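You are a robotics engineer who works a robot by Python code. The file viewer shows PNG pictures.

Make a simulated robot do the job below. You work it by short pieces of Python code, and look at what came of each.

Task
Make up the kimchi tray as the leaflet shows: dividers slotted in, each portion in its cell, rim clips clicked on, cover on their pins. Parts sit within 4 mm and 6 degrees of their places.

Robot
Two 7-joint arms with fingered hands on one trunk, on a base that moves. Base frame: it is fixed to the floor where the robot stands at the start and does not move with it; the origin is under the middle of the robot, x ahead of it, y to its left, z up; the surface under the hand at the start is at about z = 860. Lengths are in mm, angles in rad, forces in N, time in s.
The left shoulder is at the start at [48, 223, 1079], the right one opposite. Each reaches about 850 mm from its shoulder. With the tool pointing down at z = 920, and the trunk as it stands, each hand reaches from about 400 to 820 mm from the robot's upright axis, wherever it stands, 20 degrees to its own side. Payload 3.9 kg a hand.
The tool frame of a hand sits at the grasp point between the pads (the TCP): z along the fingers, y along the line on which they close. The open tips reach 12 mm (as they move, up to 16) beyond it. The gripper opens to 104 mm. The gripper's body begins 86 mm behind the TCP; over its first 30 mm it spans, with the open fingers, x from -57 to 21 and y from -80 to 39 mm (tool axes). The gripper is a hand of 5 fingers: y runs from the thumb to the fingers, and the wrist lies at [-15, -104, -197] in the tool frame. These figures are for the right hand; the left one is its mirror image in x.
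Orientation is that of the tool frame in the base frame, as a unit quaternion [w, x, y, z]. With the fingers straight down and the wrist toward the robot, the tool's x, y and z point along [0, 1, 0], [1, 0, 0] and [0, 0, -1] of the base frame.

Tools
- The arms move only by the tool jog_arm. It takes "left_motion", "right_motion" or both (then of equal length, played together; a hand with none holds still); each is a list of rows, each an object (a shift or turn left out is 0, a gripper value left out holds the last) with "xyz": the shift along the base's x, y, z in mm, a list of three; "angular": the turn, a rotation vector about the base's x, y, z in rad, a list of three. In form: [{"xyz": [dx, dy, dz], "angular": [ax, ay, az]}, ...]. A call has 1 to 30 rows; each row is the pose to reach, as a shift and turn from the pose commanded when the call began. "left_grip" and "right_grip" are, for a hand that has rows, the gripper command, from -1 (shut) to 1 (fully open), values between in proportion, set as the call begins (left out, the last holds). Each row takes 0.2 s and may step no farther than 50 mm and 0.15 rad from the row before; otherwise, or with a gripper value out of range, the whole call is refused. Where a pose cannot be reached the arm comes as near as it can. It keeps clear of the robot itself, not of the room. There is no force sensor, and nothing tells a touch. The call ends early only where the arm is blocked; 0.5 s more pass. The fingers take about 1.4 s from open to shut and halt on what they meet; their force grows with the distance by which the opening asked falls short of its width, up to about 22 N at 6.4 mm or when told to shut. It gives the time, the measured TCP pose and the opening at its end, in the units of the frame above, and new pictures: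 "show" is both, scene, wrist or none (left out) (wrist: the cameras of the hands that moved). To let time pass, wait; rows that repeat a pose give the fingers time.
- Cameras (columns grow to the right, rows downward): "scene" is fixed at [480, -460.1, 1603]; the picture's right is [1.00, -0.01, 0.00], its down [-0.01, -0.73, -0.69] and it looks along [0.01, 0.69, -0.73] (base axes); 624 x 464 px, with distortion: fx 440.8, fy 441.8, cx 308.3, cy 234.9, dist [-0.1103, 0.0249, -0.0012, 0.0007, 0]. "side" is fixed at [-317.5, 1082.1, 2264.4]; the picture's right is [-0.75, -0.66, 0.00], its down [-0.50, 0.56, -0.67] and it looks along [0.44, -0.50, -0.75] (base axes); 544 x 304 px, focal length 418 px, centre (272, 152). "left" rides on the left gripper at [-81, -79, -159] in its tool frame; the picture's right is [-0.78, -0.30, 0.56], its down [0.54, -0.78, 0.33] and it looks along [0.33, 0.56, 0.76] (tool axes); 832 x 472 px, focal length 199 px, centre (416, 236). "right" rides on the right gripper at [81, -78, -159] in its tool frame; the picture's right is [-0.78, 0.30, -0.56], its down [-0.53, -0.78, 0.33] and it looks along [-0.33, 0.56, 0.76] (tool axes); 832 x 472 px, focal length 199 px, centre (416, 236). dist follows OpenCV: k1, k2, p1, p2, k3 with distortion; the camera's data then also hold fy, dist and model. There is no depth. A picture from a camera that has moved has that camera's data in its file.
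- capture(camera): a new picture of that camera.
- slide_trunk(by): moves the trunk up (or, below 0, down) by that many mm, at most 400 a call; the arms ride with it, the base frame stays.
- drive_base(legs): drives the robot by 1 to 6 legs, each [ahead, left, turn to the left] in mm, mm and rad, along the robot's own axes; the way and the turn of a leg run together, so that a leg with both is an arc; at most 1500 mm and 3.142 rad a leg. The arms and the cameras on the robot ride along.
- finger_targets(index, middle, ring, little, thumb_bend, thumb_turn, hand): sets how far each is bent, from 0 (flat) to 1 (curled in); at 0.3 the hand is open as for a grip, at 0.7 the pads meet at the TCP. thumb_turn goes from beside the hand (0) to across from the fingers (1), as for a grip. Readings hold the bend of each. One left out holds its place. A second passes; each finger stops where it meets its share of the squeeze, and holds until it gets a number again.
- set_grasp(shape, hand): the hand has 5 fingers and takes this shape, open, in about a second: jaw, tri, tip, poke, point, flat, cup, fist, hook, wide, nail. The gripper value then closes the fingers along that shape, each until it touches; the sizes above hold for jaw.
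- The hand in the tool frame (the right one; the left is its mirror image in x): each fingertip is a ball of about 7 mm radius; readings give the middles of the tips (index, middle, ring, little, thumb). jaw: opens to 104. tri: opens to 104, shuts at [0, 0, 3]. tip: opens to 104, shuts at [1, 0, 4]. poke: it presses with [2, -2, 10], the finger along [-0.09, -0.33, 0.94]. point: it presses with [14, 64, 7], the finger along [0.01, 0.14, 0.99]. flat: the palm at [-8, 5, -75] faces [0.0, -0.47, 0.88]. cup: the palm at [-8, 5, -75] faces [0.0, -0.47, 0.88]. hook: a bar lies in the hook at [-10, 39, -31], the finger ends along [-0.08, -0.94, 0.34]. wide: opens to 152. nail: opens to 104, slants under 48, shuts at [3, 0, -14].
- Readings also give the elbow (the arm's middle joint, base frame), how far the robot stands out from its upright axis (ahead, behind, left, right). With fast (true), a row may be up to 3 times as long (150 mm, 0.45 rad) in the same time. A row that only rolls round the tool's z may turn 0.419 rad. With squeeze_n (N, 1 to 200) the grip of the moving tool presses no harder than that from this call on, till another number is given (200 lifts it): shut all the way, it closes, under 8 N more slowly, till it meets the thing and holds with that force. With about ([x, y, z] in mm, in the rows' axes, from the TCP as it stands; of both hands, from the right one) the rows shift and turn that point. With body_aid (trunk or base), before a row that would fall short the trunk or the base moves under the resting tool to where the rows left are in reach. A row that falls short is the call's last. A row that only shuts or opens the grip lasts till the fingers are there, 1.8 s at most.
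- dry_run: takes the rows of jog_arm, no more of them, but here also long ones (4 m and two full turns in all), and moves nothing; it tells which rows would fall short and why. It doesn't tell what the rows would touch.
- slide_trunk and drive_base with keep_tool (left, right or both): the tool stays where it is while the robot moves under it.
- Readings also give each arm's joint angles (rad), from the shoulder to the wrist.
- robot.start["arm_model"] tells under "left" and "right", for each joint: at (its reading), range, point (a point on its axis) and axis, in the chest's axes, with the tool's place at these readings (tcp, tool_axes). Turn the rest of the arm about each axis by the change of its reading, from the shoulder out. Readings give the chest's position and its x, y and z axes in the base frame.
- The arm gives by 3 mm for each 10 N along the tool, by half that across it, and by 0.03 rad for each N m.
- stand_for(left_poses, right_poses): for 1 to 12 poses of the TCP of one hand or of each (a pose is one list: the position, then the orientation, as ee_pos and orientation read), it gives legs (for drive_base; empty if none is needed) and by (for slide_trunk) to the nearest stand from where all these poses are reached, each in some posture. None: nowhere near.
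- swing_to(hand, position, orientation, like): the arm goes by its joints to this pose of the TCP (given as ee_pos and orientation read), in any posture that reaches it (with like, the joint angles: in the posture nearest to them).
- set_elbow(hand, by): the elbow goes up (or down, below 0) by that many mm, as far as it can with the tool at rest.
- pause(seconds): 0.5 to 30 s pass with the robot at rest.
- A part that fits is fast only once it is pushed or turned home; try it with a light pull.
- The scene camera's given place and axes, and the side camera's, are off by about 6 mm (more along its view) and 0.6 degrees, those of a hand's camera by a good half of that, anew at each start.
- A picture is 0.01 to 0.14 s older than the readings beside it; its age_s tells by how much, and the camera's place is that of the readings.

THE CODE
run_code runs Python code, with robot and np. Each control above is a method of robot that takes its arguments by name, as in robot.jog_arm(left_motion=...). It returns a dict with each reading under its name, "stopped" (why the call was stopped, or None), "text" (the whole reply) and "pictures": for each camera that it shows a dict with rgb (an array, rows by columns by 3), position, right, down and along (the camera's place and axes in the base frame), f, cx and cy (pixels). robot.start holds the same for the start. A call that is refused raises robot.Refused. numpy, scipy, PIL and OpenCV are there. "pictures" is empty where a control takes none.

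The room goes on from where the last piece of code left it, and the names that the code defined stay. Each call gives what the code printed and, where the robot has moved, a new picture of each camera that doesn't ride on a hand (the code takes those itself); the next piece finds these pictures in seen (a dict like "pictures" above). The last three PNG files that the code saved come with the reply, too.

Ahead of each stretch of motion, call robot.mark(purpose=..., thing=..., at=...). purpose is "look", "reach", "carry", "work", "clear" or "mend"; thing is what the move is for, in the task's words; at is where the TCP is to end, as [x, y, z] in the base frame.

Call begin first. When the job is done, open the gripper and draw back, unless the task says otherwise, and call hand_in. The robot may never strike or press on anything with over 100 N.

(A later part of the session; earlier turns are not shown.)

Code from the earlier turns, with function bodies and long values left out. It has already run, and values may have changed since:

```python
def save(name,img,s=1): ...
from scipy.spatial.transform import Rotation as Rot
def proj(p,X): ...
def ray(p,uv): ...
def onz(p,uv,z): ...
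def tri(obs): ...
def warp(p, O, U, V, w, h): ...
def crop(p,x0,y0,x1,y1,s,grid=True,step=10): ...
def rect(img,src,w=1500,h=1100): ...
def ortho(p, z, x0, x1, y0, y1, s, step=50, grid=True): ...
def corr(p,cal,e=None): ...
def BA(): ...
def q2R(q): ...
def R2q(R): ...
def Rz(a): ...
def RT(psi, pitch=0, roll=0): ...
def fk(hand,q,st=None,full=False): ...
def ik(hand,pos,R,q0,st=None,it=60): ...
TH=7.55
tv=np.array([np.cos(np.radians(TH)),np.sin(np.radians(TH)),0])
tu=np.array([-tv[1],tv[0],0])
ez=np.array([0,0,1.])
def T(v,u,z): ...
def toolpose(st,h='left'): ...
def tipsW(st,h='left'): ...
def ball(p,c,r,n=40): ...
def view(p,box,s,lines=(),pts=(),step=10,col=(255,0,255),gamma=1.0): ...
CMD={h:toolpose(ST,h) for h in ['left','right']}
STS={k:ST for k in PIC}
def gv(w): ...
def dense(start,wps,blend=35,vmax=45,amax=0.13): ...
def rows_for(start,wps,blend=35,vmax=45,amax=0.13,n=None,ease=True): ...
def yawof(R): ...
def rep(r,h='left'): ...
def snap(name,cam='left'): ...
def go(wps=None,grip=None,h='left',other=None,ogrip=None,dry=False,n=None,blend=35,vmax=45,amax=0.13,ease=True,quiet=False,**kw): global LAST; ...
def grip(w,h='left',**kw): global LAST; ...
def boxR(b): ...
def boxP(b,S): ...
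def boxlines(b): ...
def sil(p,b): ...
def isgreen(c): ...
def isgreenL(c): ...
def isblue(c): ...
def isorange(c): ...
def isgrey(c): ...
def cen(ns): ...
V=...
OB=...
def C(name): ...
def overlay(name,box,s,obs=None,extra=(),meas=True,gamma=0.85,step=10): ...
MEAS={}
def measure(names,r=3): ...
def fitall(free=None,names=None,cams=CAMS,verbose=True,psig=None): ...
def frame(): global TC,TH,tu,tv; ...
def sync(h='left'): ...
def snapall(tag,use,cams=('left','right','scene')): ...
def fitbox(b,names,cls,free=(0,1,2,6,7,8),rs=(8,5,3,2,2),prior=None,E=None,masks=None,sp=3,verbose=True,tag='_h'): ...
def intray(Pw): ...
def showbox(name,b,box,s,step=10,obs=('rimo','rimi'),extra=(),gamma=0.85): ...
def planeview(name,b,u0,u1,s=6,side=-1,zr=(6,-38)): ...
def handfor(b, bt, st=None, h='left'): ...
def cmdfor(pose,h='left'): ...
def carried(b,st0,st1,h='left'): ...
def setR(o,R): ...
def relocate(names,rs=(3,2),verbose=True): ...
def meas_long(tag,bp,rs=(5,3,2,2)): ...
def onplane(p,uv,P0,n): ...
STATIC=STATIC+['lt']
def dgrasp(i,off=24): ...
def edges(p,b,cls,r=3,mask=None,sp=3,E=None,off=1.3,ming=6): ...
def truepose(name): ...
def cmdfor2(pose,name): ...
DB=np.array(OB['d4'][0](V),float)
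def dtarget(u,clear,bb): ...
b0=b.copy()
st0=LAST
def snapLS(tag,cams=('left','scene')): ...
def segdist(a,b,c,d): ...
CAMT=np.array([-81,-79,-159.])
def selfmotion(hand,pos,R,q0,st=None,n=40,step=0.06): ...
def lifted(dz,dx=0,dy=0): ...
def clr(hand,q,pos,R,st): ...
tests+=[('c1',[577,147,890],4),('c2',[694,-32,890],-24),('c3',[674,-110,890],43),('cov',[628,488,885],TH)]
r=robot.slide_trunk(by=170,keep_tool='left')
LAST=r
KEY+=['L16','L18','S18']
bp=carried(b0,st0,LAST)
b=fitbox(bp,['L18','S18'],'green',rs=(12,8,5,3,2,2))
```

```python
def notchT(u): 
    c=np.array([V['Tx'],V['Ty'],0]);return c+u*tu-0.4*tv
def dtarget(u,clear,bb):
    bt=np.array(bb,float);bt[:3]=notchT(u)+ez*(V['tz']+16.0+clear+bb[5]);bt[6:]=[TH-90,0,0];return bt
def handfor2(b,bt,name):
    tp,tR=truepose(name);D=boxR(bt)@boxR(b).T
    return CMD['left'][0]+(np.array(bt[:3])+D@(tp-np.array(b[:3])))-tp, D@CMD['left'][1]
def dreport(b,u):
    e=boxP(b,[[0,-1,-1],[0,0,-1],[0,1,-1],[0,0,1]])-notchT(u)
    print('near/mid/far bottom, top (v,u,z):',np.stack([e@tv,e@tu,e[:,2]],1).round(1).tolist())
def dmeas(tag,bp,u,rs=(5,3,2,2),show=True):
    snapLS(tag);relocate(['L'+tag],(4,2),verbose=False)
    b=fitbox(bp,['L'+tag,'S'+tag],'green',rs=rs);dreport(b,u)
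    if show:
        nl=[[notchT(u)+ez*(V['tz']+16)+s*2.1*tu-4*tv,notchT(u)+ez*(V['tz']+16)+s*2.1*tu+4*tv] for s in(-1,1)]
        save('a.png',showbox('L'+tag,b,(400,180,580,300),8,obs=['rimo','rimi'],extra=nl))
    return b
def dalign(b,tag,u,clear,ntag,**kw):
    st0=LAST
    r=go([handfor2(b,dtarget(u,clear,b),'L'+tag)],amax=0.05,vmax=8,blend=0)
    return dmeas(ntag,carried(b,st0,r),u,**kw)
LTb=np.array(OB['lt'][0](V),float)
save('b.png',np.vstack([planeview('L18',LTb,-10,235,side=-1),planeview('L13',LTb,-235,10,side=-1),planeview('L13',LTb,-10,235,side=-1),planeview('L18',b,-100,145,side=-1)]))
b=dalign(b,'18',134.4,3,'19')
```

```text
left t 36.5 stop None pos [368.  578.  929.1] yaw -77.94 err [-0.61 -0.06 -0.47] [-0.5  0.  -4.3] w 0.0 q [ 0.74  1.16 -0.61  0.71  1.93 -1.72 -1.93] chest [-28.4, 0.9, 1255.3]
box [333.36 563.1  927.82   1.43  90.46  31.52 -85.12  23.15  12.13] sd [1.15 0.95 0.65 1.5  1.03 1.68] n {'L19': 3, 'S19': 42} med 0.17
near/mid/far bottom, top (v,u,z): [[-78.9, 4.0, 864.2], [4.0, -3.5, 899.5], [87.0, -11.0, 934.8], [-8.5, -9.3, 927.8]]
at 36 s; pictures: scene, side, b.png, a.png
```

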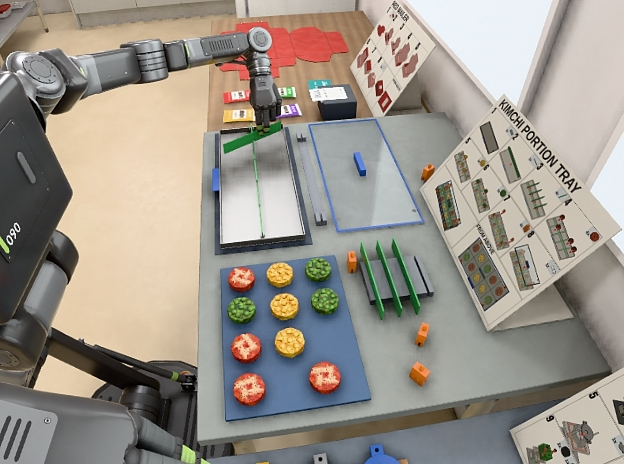

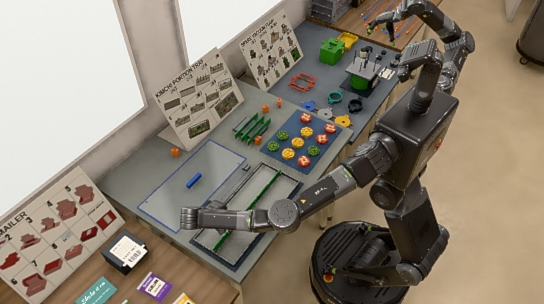

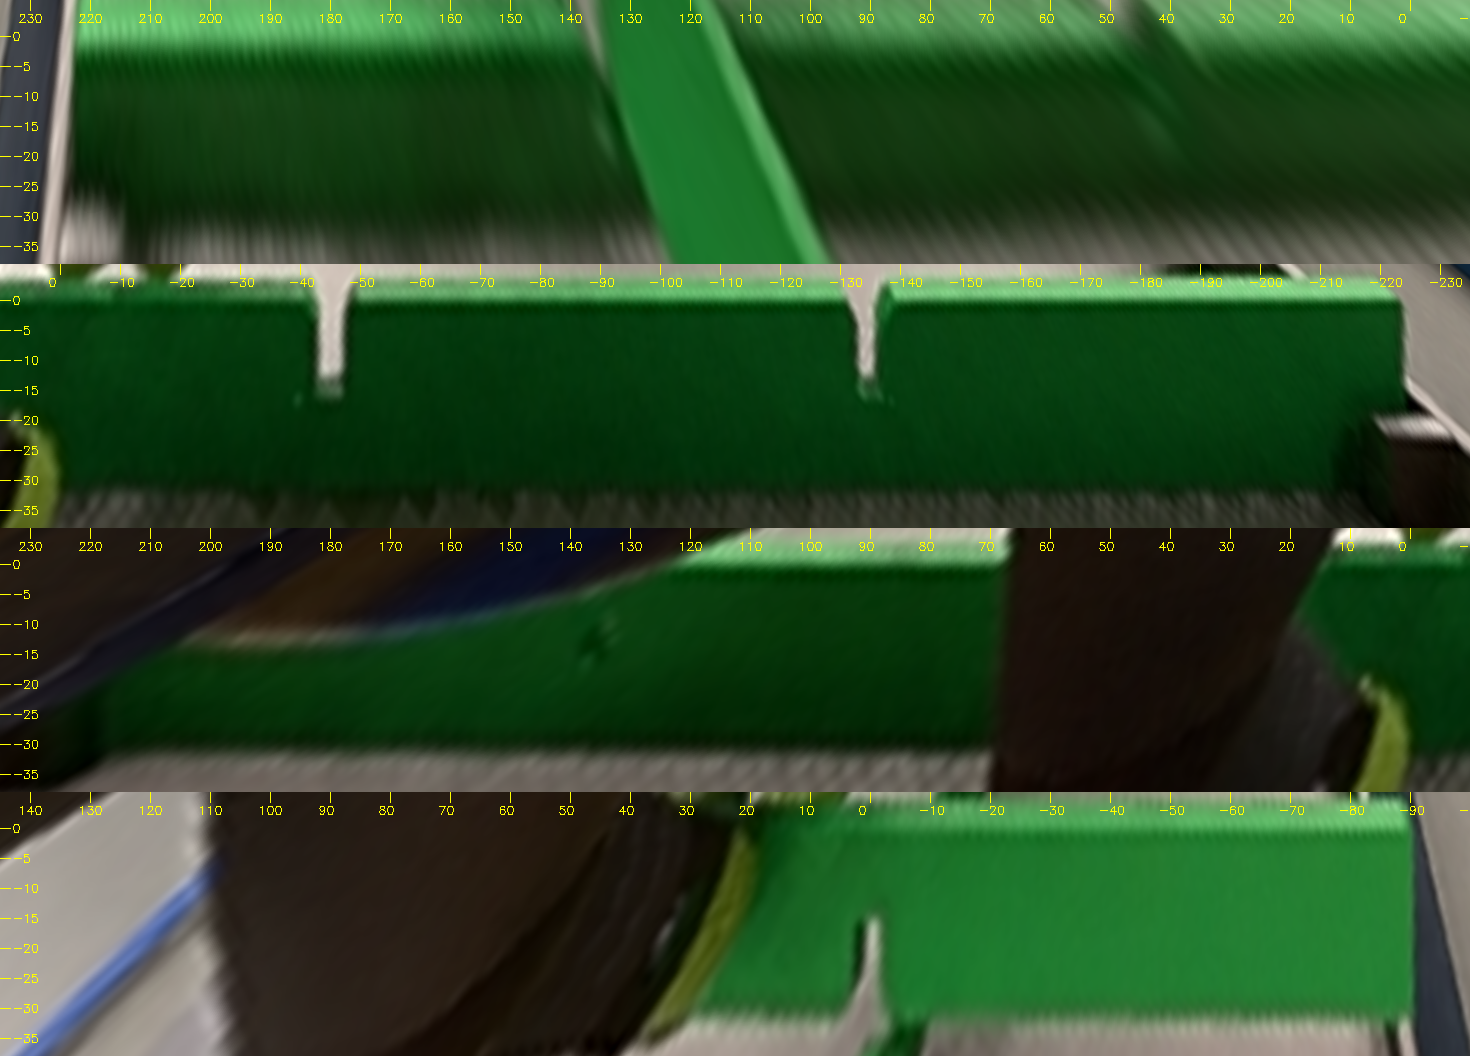

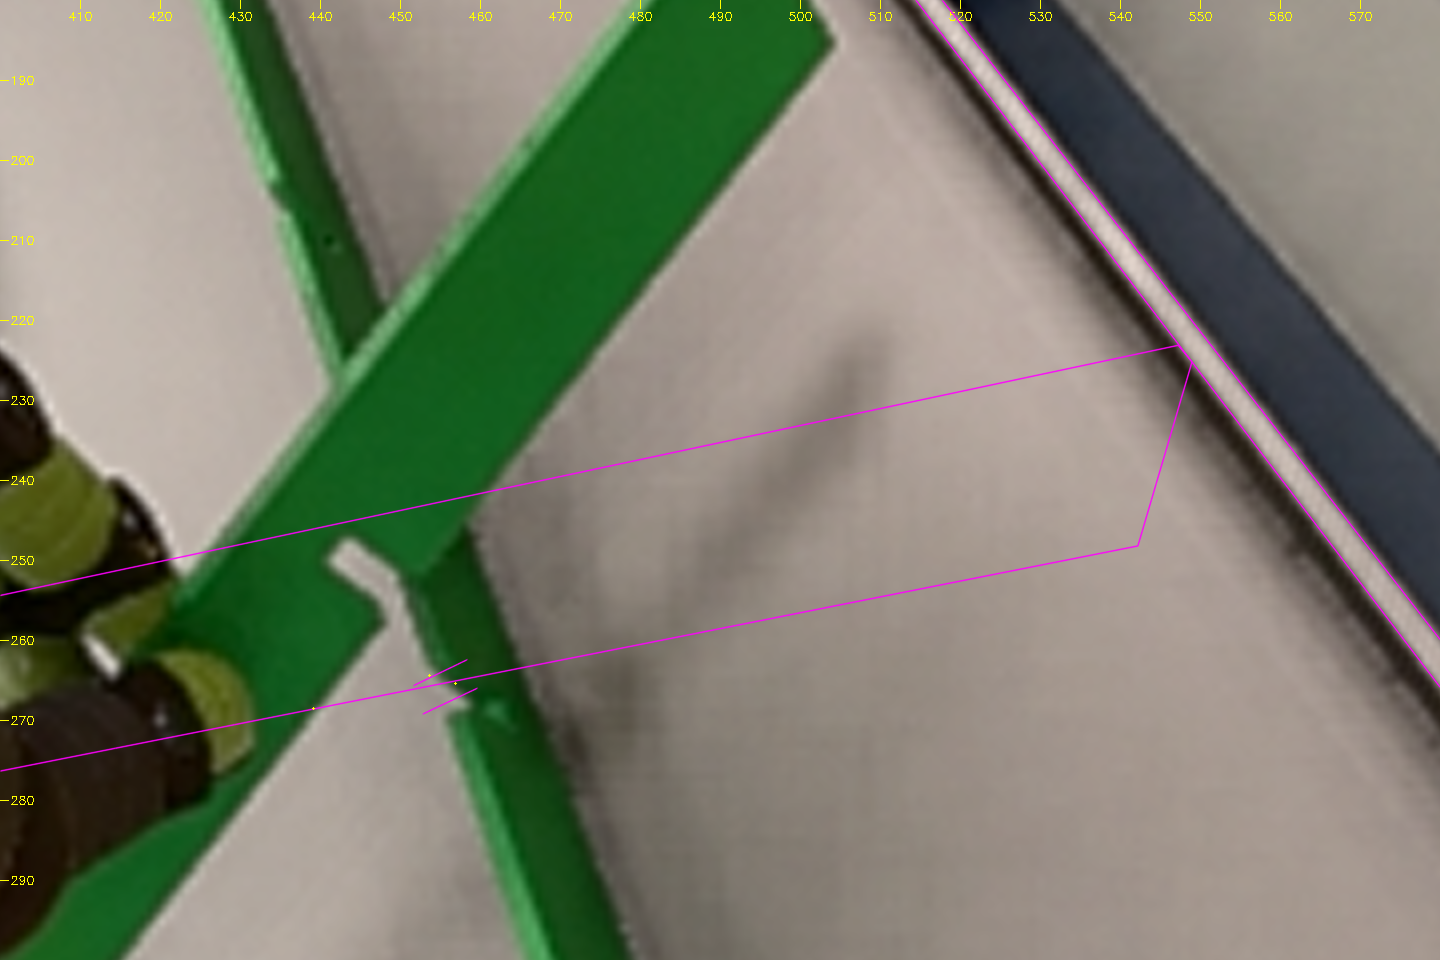

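```python
print(LAST['text'])
p=C('L19')
for th in [-60,-50]:
    bp=np.array([343,560,934,1.43,90.46,31.52,th,0,0.]);bp[:2]=toolpose(LAST)[0][:2]-24*np.array([-np.sin(np.radians(th)),np.cos(np.radians(th))])
    b=fitbox(bp,['L19','S19'],'green',rs=(14,10,8,5,3,2,2),prior=[20,20,20,1,1,1,20,10,15]);dreport(b,134.4)
save('a.png',showbox('L19',b,(330,130,580,360),6,obs=['rimo','rimi'],extra=[ball(p,c,7) for c in tipsW(LAST)]))
save('b.png',showbox('S19',b,(200,90,330,200),8,obs=['rimo']))
```

```text
time: 36.5
left_ee_pos: [368.0, 578.0, 929.1]
left_orientation: [0.042, 0.994, 0.105, 0.005]
left_gripper_width: 0.0
left_shape: tri
left_bend: [0.67, 0.71, 1.0, 1.0, 0.73, 1.0]
left_fingertips: [[-6.6, 9.5, 4.7], [8.7, 3.6, 2.1], [26.3, -3.4, -66.0], [38.0, -5.7, -70.3], [-6.6, -3.6, 2.2]]
left_joint angles: [0.735, 1.157, -0.607, 0.714, 1.929, -1.717, -1.93]
left_elbow: [117.9, 515.7, 1162.0]
right_ee_pos: [344.0, -369.5, 1261.2]
right_orientation: [-0.001, 0.707, 0.708, 0.0]
right_gripper_width: 103.9
right_shape: jaw
right_bend: [0.3, 0.3, 0.3, 0.3, 0.3, 0.97]
right_fingertips: [[6.2, 57.4, 3.1], [-11.2, 59.0, 3.7], [-28.2, 58.3, -0.4], [-43.1, 57.8, -19.2], [0.2, -58.7, 2.0]]
right_joint angles: [1.414, 1.424, -0.616, 2.107, -1.581, 1.756, -2.512]
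right_elbow: [71.1, -546.1, 1262.0]
left joints allow a turn about the tool's z of: [0.524, -2.269]
trunk travel left (down, up): [-370.0, 21.0]
robot x, y, heading: [0.4, -0.9, -0.001]
stands out: [433.0, 320.0, 762.0, 616.0]
chest position: [-28.4, 0.9, 1255.3]
chest axes: [[1.0, 0.0, -0.0026], [0.0, 1.0, -0.0006], [0.0026, 0.0006, 1.0]]
box [344.92 558.27 936.12   1.43  90.46  31.52 -53.85  -0.24   4.49] sd [0.26 0.24 0.21 0.19 0.25 0.36] n {'L19': 77, 'S19': 40} med 0.08
near/mid/far bottom, top (v,u,z): [[-78.3, -57.0, 905.1], [1.0, -13.5, 904.7], [80.3, 29.9, 904.3], [2.3, -15.6, 936.1]]
box [344.92 558.26 936.12   1.43  90.46  31.52 -53.85  -0.24   4.49] sd [0.26 0.24 0.21 0.19 0.25 0.36] n {'L19': 77, 'S19': 40} med 0.08
near/mid/far bottom, top (v,u,z): [[-78.3, -57.0, 905.1], [1.0, -13.5, 904.7], [80.3, 29.9, 904.3], [2.3, -15.6, 936.1]]
at 36 s; pictures: a.png, b.png
```

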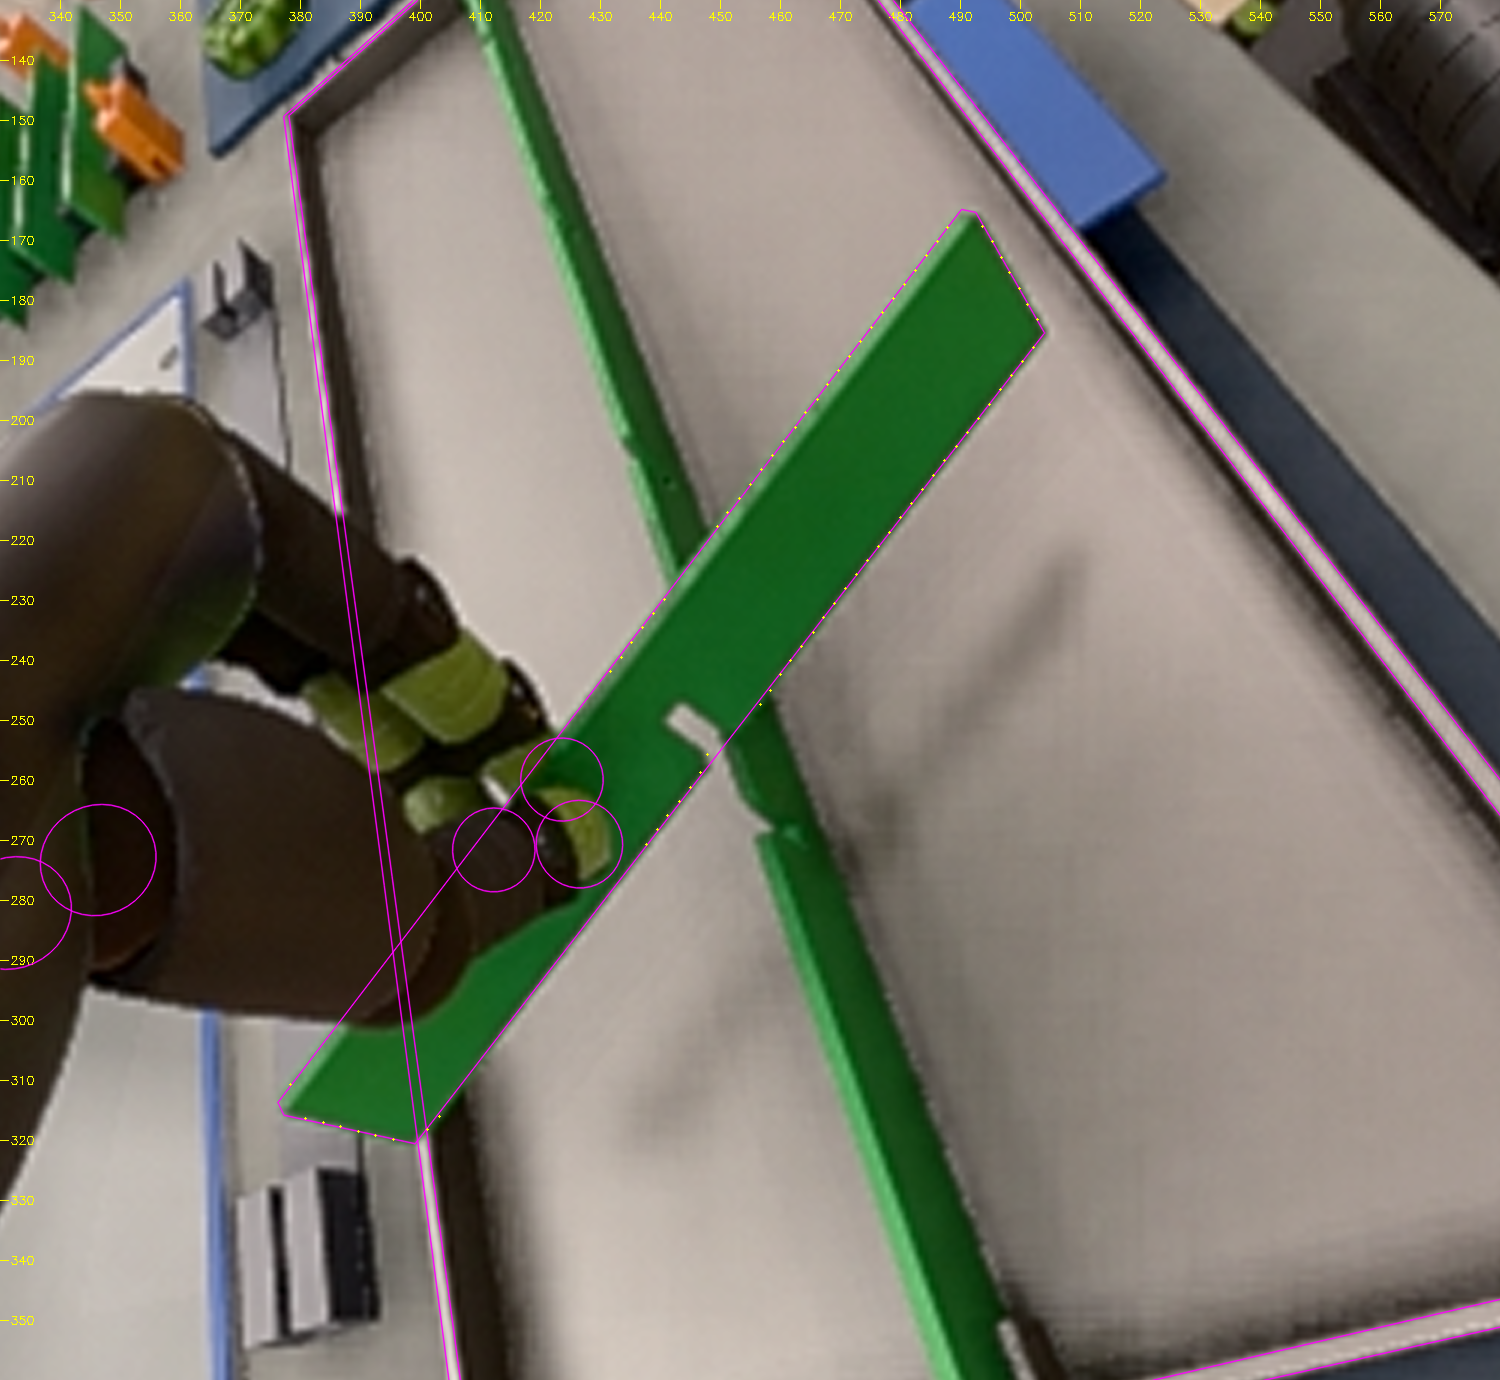

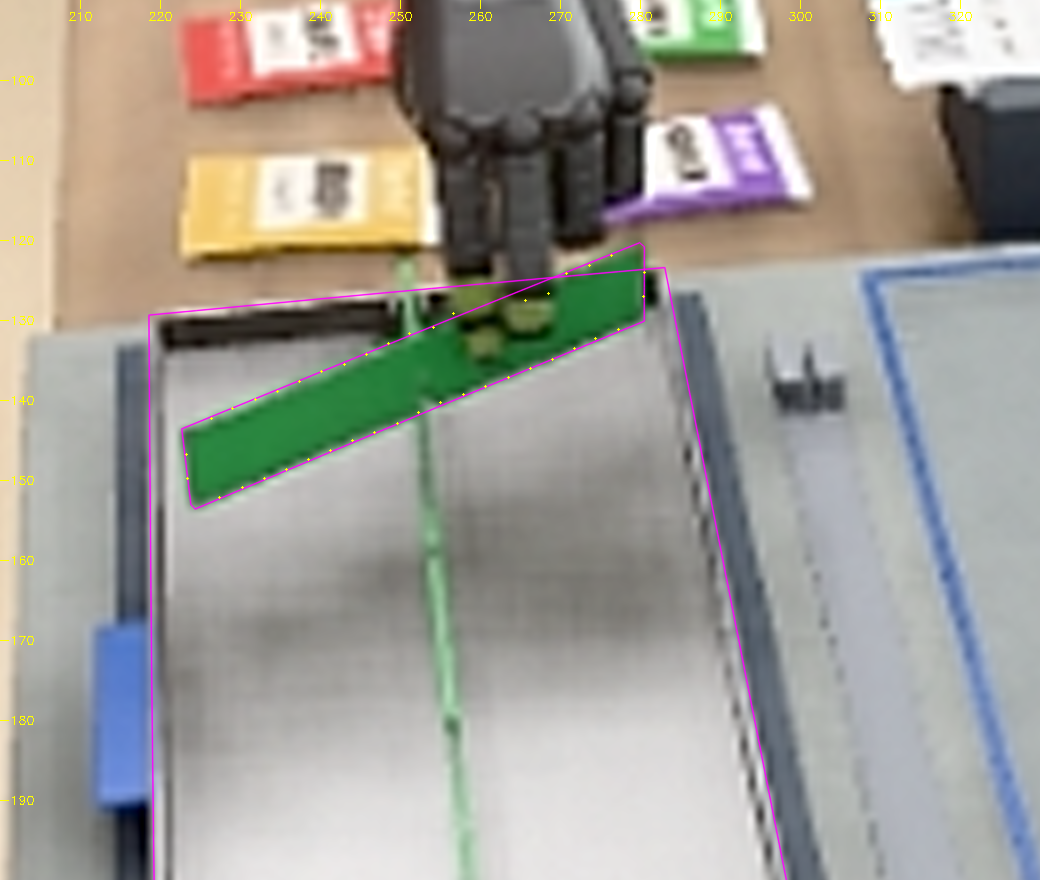

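```python
for u in [134.4,44.8,-44.8,-134.4]:
    c=handfor2(b,dtarget(u,4,b),'L19')
    q,e,m,el=ik('left',c[0],c[1],LAST['left_joint angles'],LAST)
    print(u,c[0],yawof(c[1]),q.round(2),round(e,1),round(m,2),el.round(),clr('left',q,c[0],c[1],LAST))
    go([c],dry=True)
```

```text
134.4 [371.09 579.55 929.88] -106.66433716842569 [ 1.24  0.86 -1.01  0.04  1.64 -2.01 -2.66] 22.7 0.0 [ 191.  486. 1181.] 100.65138817811584
6 rows: left hand would fall short: row 4, 5, 6 (row 4: joint 6 at its end (1 is at the shoulder); short by 1.0 mm and 0.087 rad; the last pose is in reach with the trunk moved by -100.0 mm; with body_aid the robot looks for a place from which the rows are in reach)
left fingertips at the last pose, as now bent (base frame): [[363.0, 572.0, 926.0], [379.0, 574.0, 929.0], [398.0, 586.0, 995.0], [409.0, 585.0, 1000.0], [366.0, 585.0, 927.0]]
44.8 [382.67 490.7  929.88] -106.66433716842569 [ 1.05  1.11 -1.21  0.82  2.15 -1.78 -2.19] 0.0 0.22 [ 155.  507. 1181.] 67.99251467717667
6 rows: every row is in reach
left fingertips at the last pose, as now bent (base frame): [[374.0, 483.0, 926.0], [390.0, 485.0, 929.0], [409.0, 497.0, 995.0], [420.0, 496.0, 1000.0], [378.0, 496.0, 927.0]]
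-44.8 [394.26 401.85 929.88] -106.66433716842569 [ 0.9   1.11 -1.02  1.17  2.11 -1.63 -1.92] 0.0 0.38 [ 142.  508. 1164.] 55.00421255080215
6 rows: every row is in reach
left fingertips at the last pose, as now bent (base frame): [[386.0, 394.0, 926.0], [402.0, 396.0, 929.0], [421.0, 409.0, 995.0], [432.0, 407.0, 1000.0], [390.0, 407.0, 927.0]]
-134.4 [405.84 313.   929.88] -106.66433716842569 [ 0.84  1.02 -0.94  1.37  2.03 -1.51 -1.69] 0.0 0.49 [ 155.  494. 1142.] 52.43300072698461
8 rows: every row is in reach
left fingertips at the last pose, as now bent (base frame): [[397.0, 305.0, 926.0], [414.0, 307.0, 929.0], [432.0, 320.0, 995.0], [443.0, 318.0, 1000.0], [401.0, 318.0, 927.0]]
at 36 s; pictures: scene, side
```

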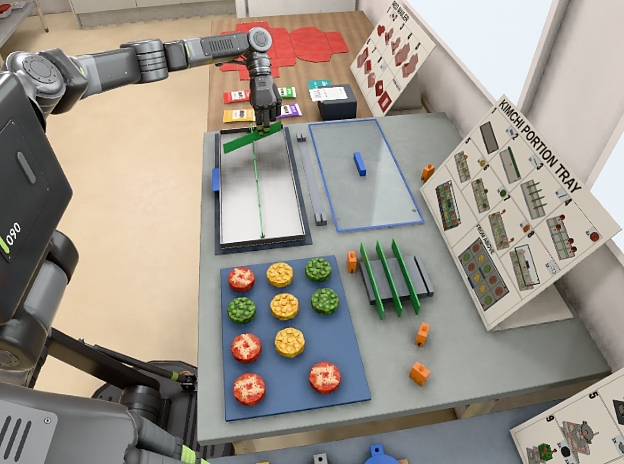

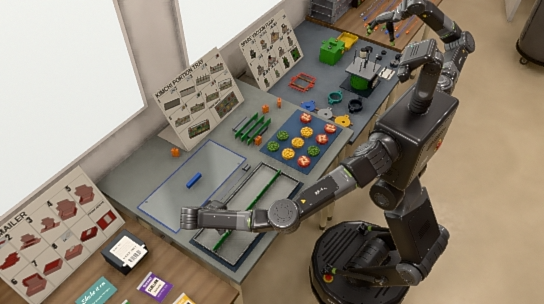

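```python
U=44.8
c=handfor2(b,dtarget(U,4,b),'L19');st0=LAST;p0,Rc=CMD['left']
robot.mark(purpose='carry',thing='cross divider',at=(c[0]-ez*35).tolist())
Rm=Rot.from_rotvec(Rot.from_matrix(c[1]@Rc.T).as_rotvec()*0.6).as_matrix()@Rc
r=go([(p0+(c[0]-p0)*0.15+ez*14,Rc),(p0+(c[0]-p0)*0.85+ez*14,c[1]),c],vmax=25,amax=0.11,blend=10)
print(r['left_fingertips'])
b=dmeas('20',carried(b,st0,r),U,rs=(8,5,3,2,2))
```

```text
left t 38.6 stop None pos [382.3 491.3 930.7] yaw -106.77 err [-0.37  0.6   0.82] [ 1.4 -1.9 -1.6] w 0.0 q [ 0.82  1.04 -0.7   0.84  1.86 -1.91 -2.12] chest [-29.7, -0.2, 1256.8]
[[-8.6, 4.2, 3.7], [8.9, 7.8, 3.8], [26.3, -3.4, -66.0], [38.0, -5.7, -70.3], [4.9, -4.3, 2.6]]
box [ 362.22  502.7   935.96    1.43   90.46   31.52 -121.21    2.26    1.13] sd [0.79 0.56 0.31 0.34 0.37 0.35] n {'L20': 30, 'S20': 39} med 0.05
near/mid/far bottom, top (v,u,z): [[-57.0, 72.8, 900.9], [13.6, 16.3, 904.5], [84.2, -40.1, 908.0], [12.3, 16.6, 936.0]]
at 39 s; pictures: scene, side, a.png
```

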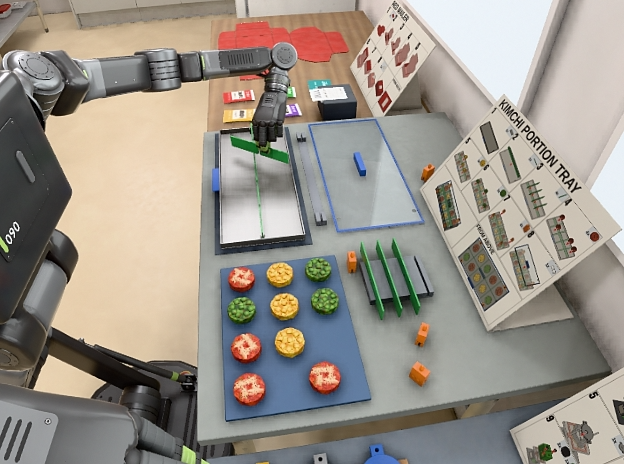

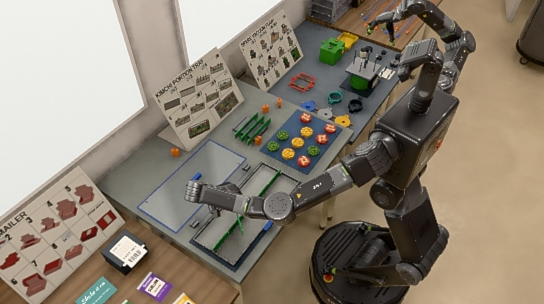

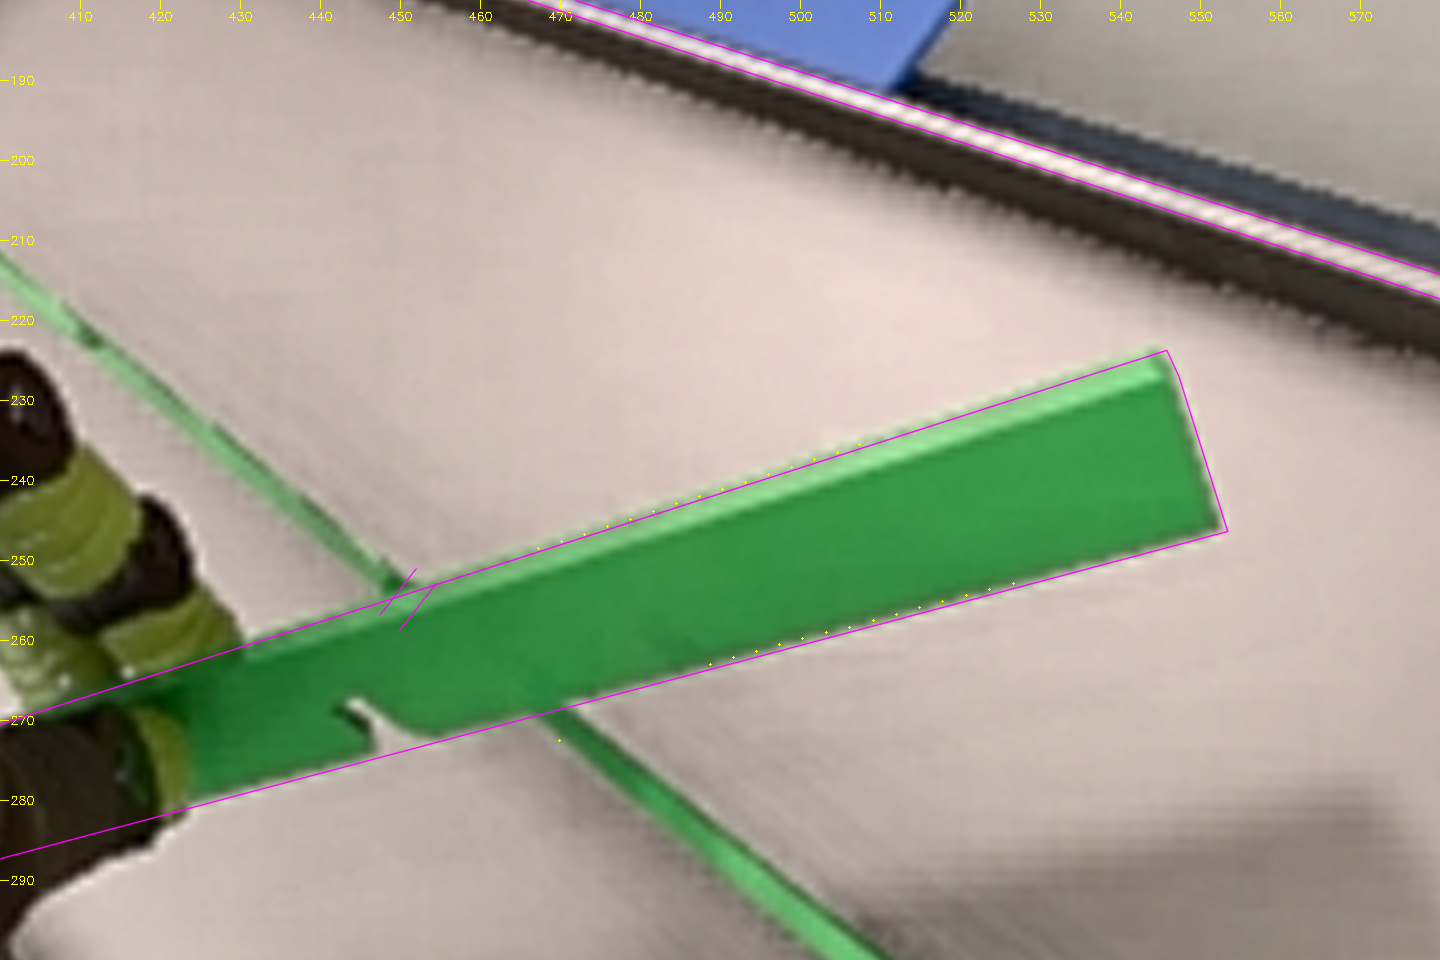

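```python
def inhand(b,name):
    tp,tR=truepose(name);R=tR.T@boxR(b);c=tR.T@(np.array(b[:3])-tp)
    print('in hand: top centre',c.round(1),'yaw %.1f'%(b[6]-yawof(tR)),'up',R[:,2].round(3),'tips',np.array(STS[name]['left_fingertips'])[[0,1,4]].tolist())
b=fitbox(b,['L20','S20'],'green',rs=(4,3,2,2));inhand(b,'L20')
tp,tR=truepose('L20')
# expected pose in the hand once the pinch relaxes: square to the fingers
be=b.copy();be[6]=yawof(tR)-4;a=np.radians(be[6]);be[:2]=tp[:2]-25*np.array([-np.sin(a),np.cos(a)])
c=handfor2(be,dtarget(U,8,be),'L20');st0=LAST;p0,Rc=CMD['left']
robot.mark(purpose='mend',thing='cross divider',at=c[0].tolist())
r=go([(p0+ez*5,Rc),c],vmax=15,amax=0.08,blend=3,squeeze_n=9)
print(r['left_fingertips'],r['left_bend'])
def dfind(tag,u,yaws=(0,-12,12,-24,24),off=25):
    snapLS(tag);relocate(['L'+tag],(4,2),verbose=False);tp,tR=truepose('L'+tag);best=None
    for dy in yaws:
        bp=DB.copy();bp[3:6]=[V['dt'],V['du'],V['dh']];bp[6]=yawof(tR)+dy;a=np.radians(bp[6]);bp[:3]=tp+np.array([off*np.sin(a),-off*np.cos(a),6.5])
        bb=fitbox(bp,['L'+tag,'S'+tag],'green',rs=(12,8,5,3,2,2),prior=[10,10,5,1,1,1,10,5,10],verbose=False)
        n=len(MEAS[('L'+tag,'_h')][0])+len(MEAS[('S'+tag,'_h')][0])
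        if best is None or n>best[0]: best=(n,bb)
        if n>110: break
    b=fitbox(best[1],['L'+tag,'S'+tag],'green',rs=(3,2,2));dreport(b,u);inhand(b,'L'+tag)
    nl=[[notchT(u)+ez*(V['tz']+16)+s*2.1*tu-4*tv,notchT(u)+ez*(V['tz']+16)+s*2.1*tu+4*tv] for s in(-1,1)]
    save('a.png',showbox('L'+tag,b,(370,160,600,320),6,obs=['rimo','rimi'],extra=nl))
    return b
b=dfind('21',U)
```

```text
box [ 362.46  502.22  936.32    1.43   90.46   31.52 -121.27    2.37    0.63] sd [0.16 0.15 0.23 0.14 0.24 0.23] n {'L20': 81, 'S20': 39} med 0.05
in hand: top centre [-22.3  -2.9  -7.3] yaw -14.5 up [-0.    0.15 -0.99] tips [[-8.6, 4.2, 3.7], [8.9, 7.8, 3.8], [4.9, -4.3, 2.6]]
left t 40.7 stop None pos [377.2 486.6 932.9] yaw -78.24 err [ 0.74  0.19 -0.12] [-4.1 -5.2 -2.9] w 0.0 q [ 0.48  1.23 -0.53  1.14  2.12 -1.5  -1.71] chest [-30.0, -0.1, 1256.8]
[[-8.5, 6.4, 3.7], [9.2, 6.4, 4.4], [26.3, -3.4, -66.0], [38.0, -5.7, -70.3], [1.5, -6.3, 4.1]] [0.7, 0.7, 1.0, 1.0, 0.7, 1.0]
box [351.88 483.2  938.44   1.43  90.46  31.52 -83.42   2.    -4.46] sd [0.2  0.2  0.21 0.18 0.23 0.26] n {'L21': 74, 'S21': 45} med 0.09
near/mid/far bottom, top (v,u,z): [[-89.8, -2.6, 903.9], [0.5, -3.8, 907.0], [90.9, -5.1, 910.2], [-0.5, -1.4, 938.4]]
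in hand: top centre [-25.2  -0.8  -5.5] yaw -5.1 up [-0.03  0.09 -1.  ] tips [[-8.5, 6.4, 3.7], [9.2, 6.4, 4.4], [1.5, -6.3, 4.1]]
at 41 s; pictures: scene, side, a.png
```

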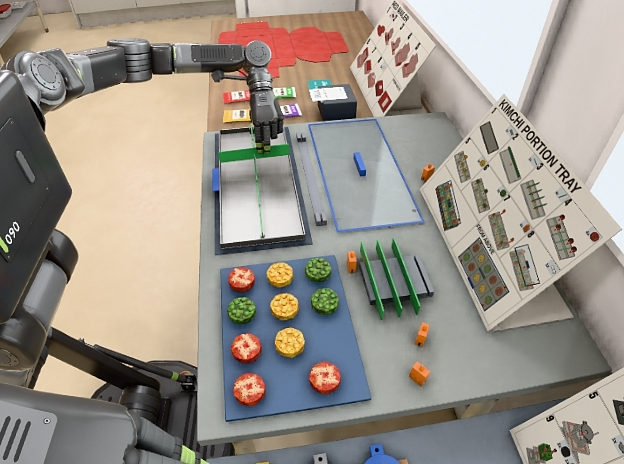

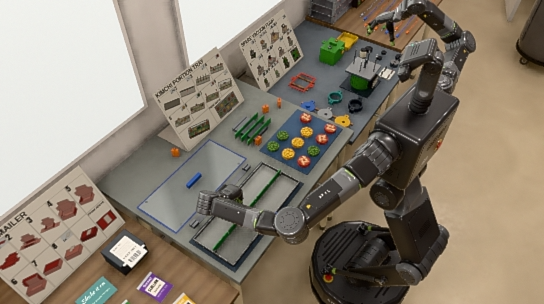

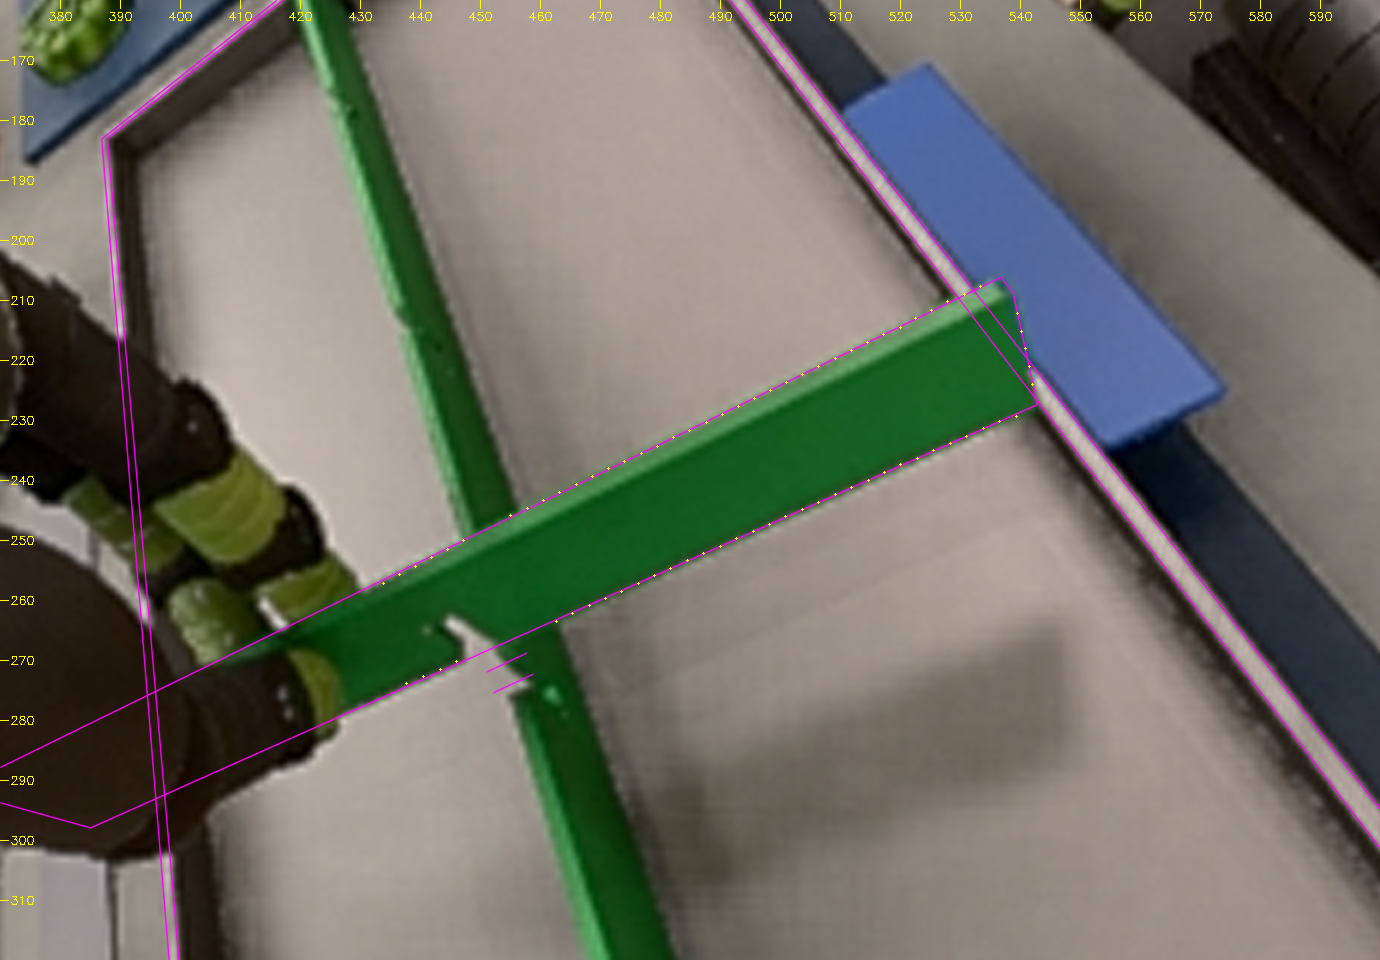

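```python
robot.mark(purpose='carry',thing='cross divider',at=(toolpose(LAST)[0]-ez*37).tolist())
st0=LAST
r=go([handfor2(b,dtarget(U,2,b),'L21')],amax=0.04,vmax=5,blend=0)
b=dfind('22',U,yaws=(-5,0,-12,12))
```

```text
left t 41.8 stop None pos [374.9 487.7 928. ] yaw -77.06 err [-1.58 -0.93 -0.26] [ 0.5 -1.5 -1. ] w 0.0 q [ 0.5   1.24 -0.56  1.18  2.05 -1.48 -1.63] chest [-29.8, -0.2, 1256.8]
box [350.63 483.93 934.22   1.43  90.46  31.52 -81.04   0.41   0.6 ] sd [0.21 0.2  0.24 0.17 0.25 0.27] n {'L22': 76, 'S22': 45} med 0.12
near/mid/far bottom, top (v,u,z): [[-91.9, -2.6, 902.1], [-1.4, -0.2, 902.7], [89.0, 2.3, 903.3], [-1.7, -0.5, 934.2]]
in hand: top centre [-23.3  -0.5  -6.3] yaw -3.9 up [-0.04  0.09 -0.99] tips [[-8.5, 6.4, 3.7], [9.2, 6.4, 4.4], [1.5, -6.3, 4.1]]
at 42 s; pictures: scene, side, a.png
```

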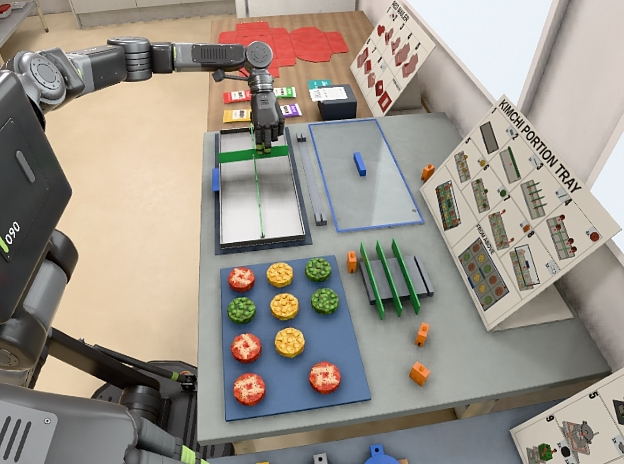

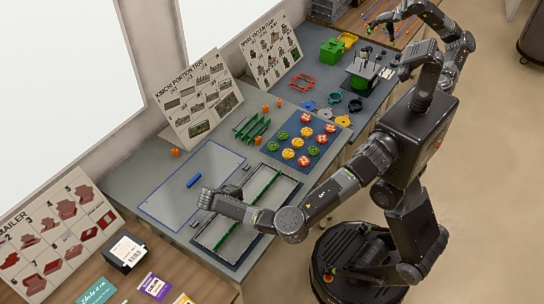

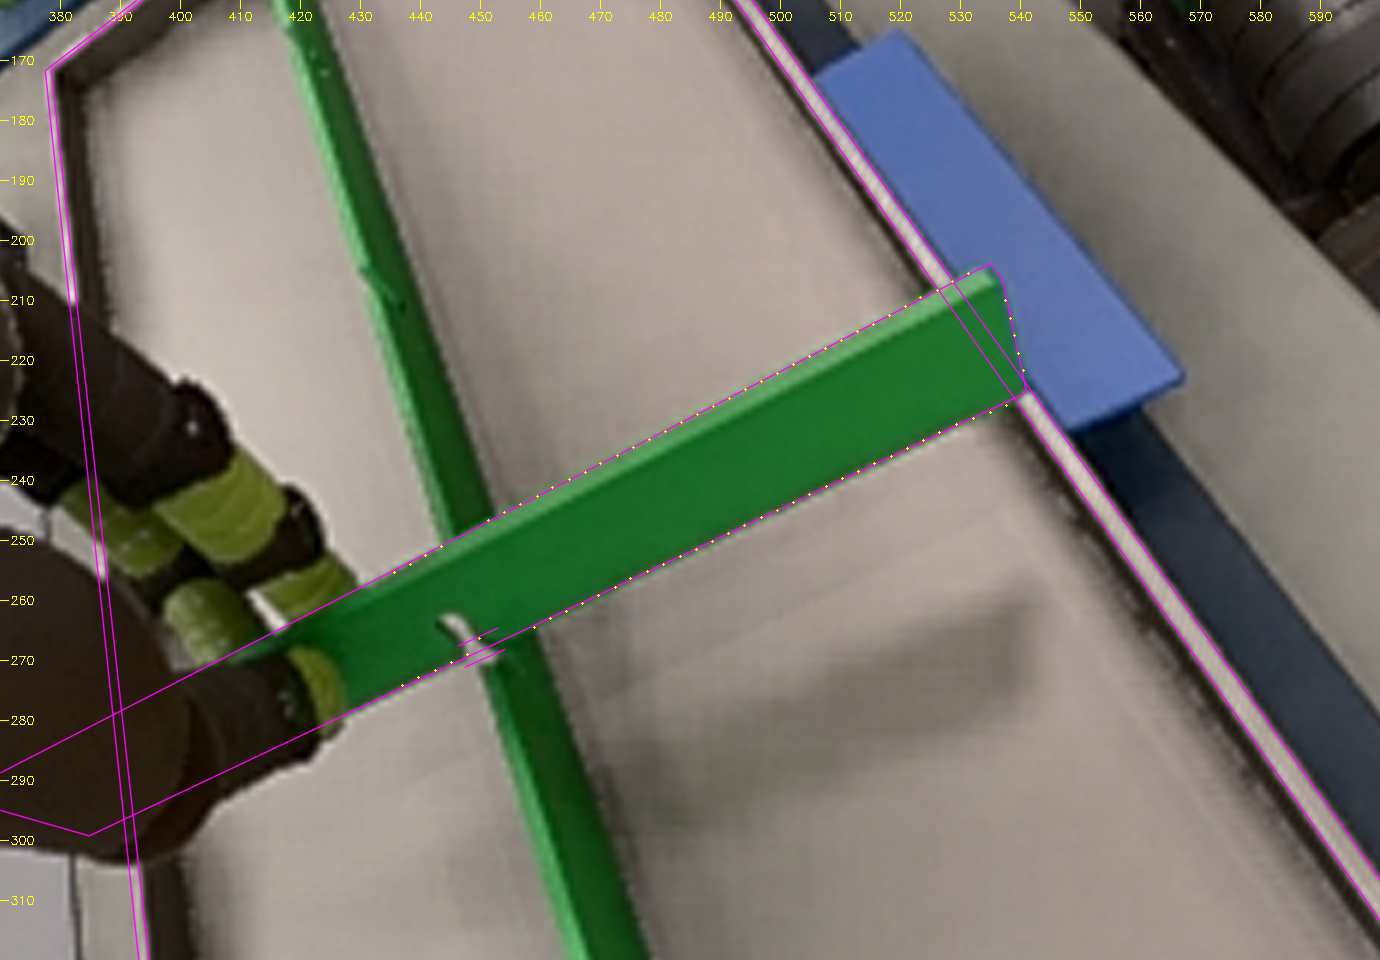

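```python
robot.mark(purpose='work',thing='cross divider',at=(toolpose(LAST)[0]-ez*33).tolist())
st0=LAST
w=[handfor2(b,dtarget(U,0,b),'L22'),handfor2(b,dtarget(U,-33,b),'L22')]
r=go(w,amax=0.03,vmax=6,blend=0)
def dseat(tag,bp,u,rs=(6,4,3,2,2)):
    snapLS(tag);relocate(['L'+tag],(4,2),verbose=False)
    b=fitbox(bp,['L'+tag,'S'+tag],'green',rs=rs,prior=[3,3,5,1,1,1,5,3,5]);dreport(b,u);inhand(b,'L'+tag)
    save('a.png',showbox('L'+tag,b,(370,160,600,320),6,obs=['rimo','rimi']))
    return b
b=dseat('23',carried(b,st0,r),U)
```

```text
left t 43.8 stop None pos [377.8 489.  896.9] yaw -78.63 err [-0.33  0.37  3.54] [-1.3 -1.7 -2.4] w 0.0 q [ 0.52  1.16 -0.57  1.07  2.   -1.5  -1.71] chest [-30.2, -0.5, 1256.8]
box [352.5  483.01 901.54   1.43  90.46  31.52 -80.93  -0.11   1.06] sd [0.21 0.19 0.22 0.17 0.23 0.26] n {'L23': 72, 'S23': 43} med 0.08
near/mid/far bottom, top (v,u,z): [[-90.4, -3.7, 870.2], [0.0, -1.1, 870.0], [90.4, 1.5, 869.8], [0.1, -1.6, 901.5]]
in hand: top centre [-25.2   1.4  -2.9] yaw -2.2 up [-0.04  0.11 -0.99] tips [[-8.5, 6.4, 3.7], [9.2, 6.4, 4.4], [0.4, -6.4, 2.8]]
at 44 s; pictures: scene, side, a.png
```

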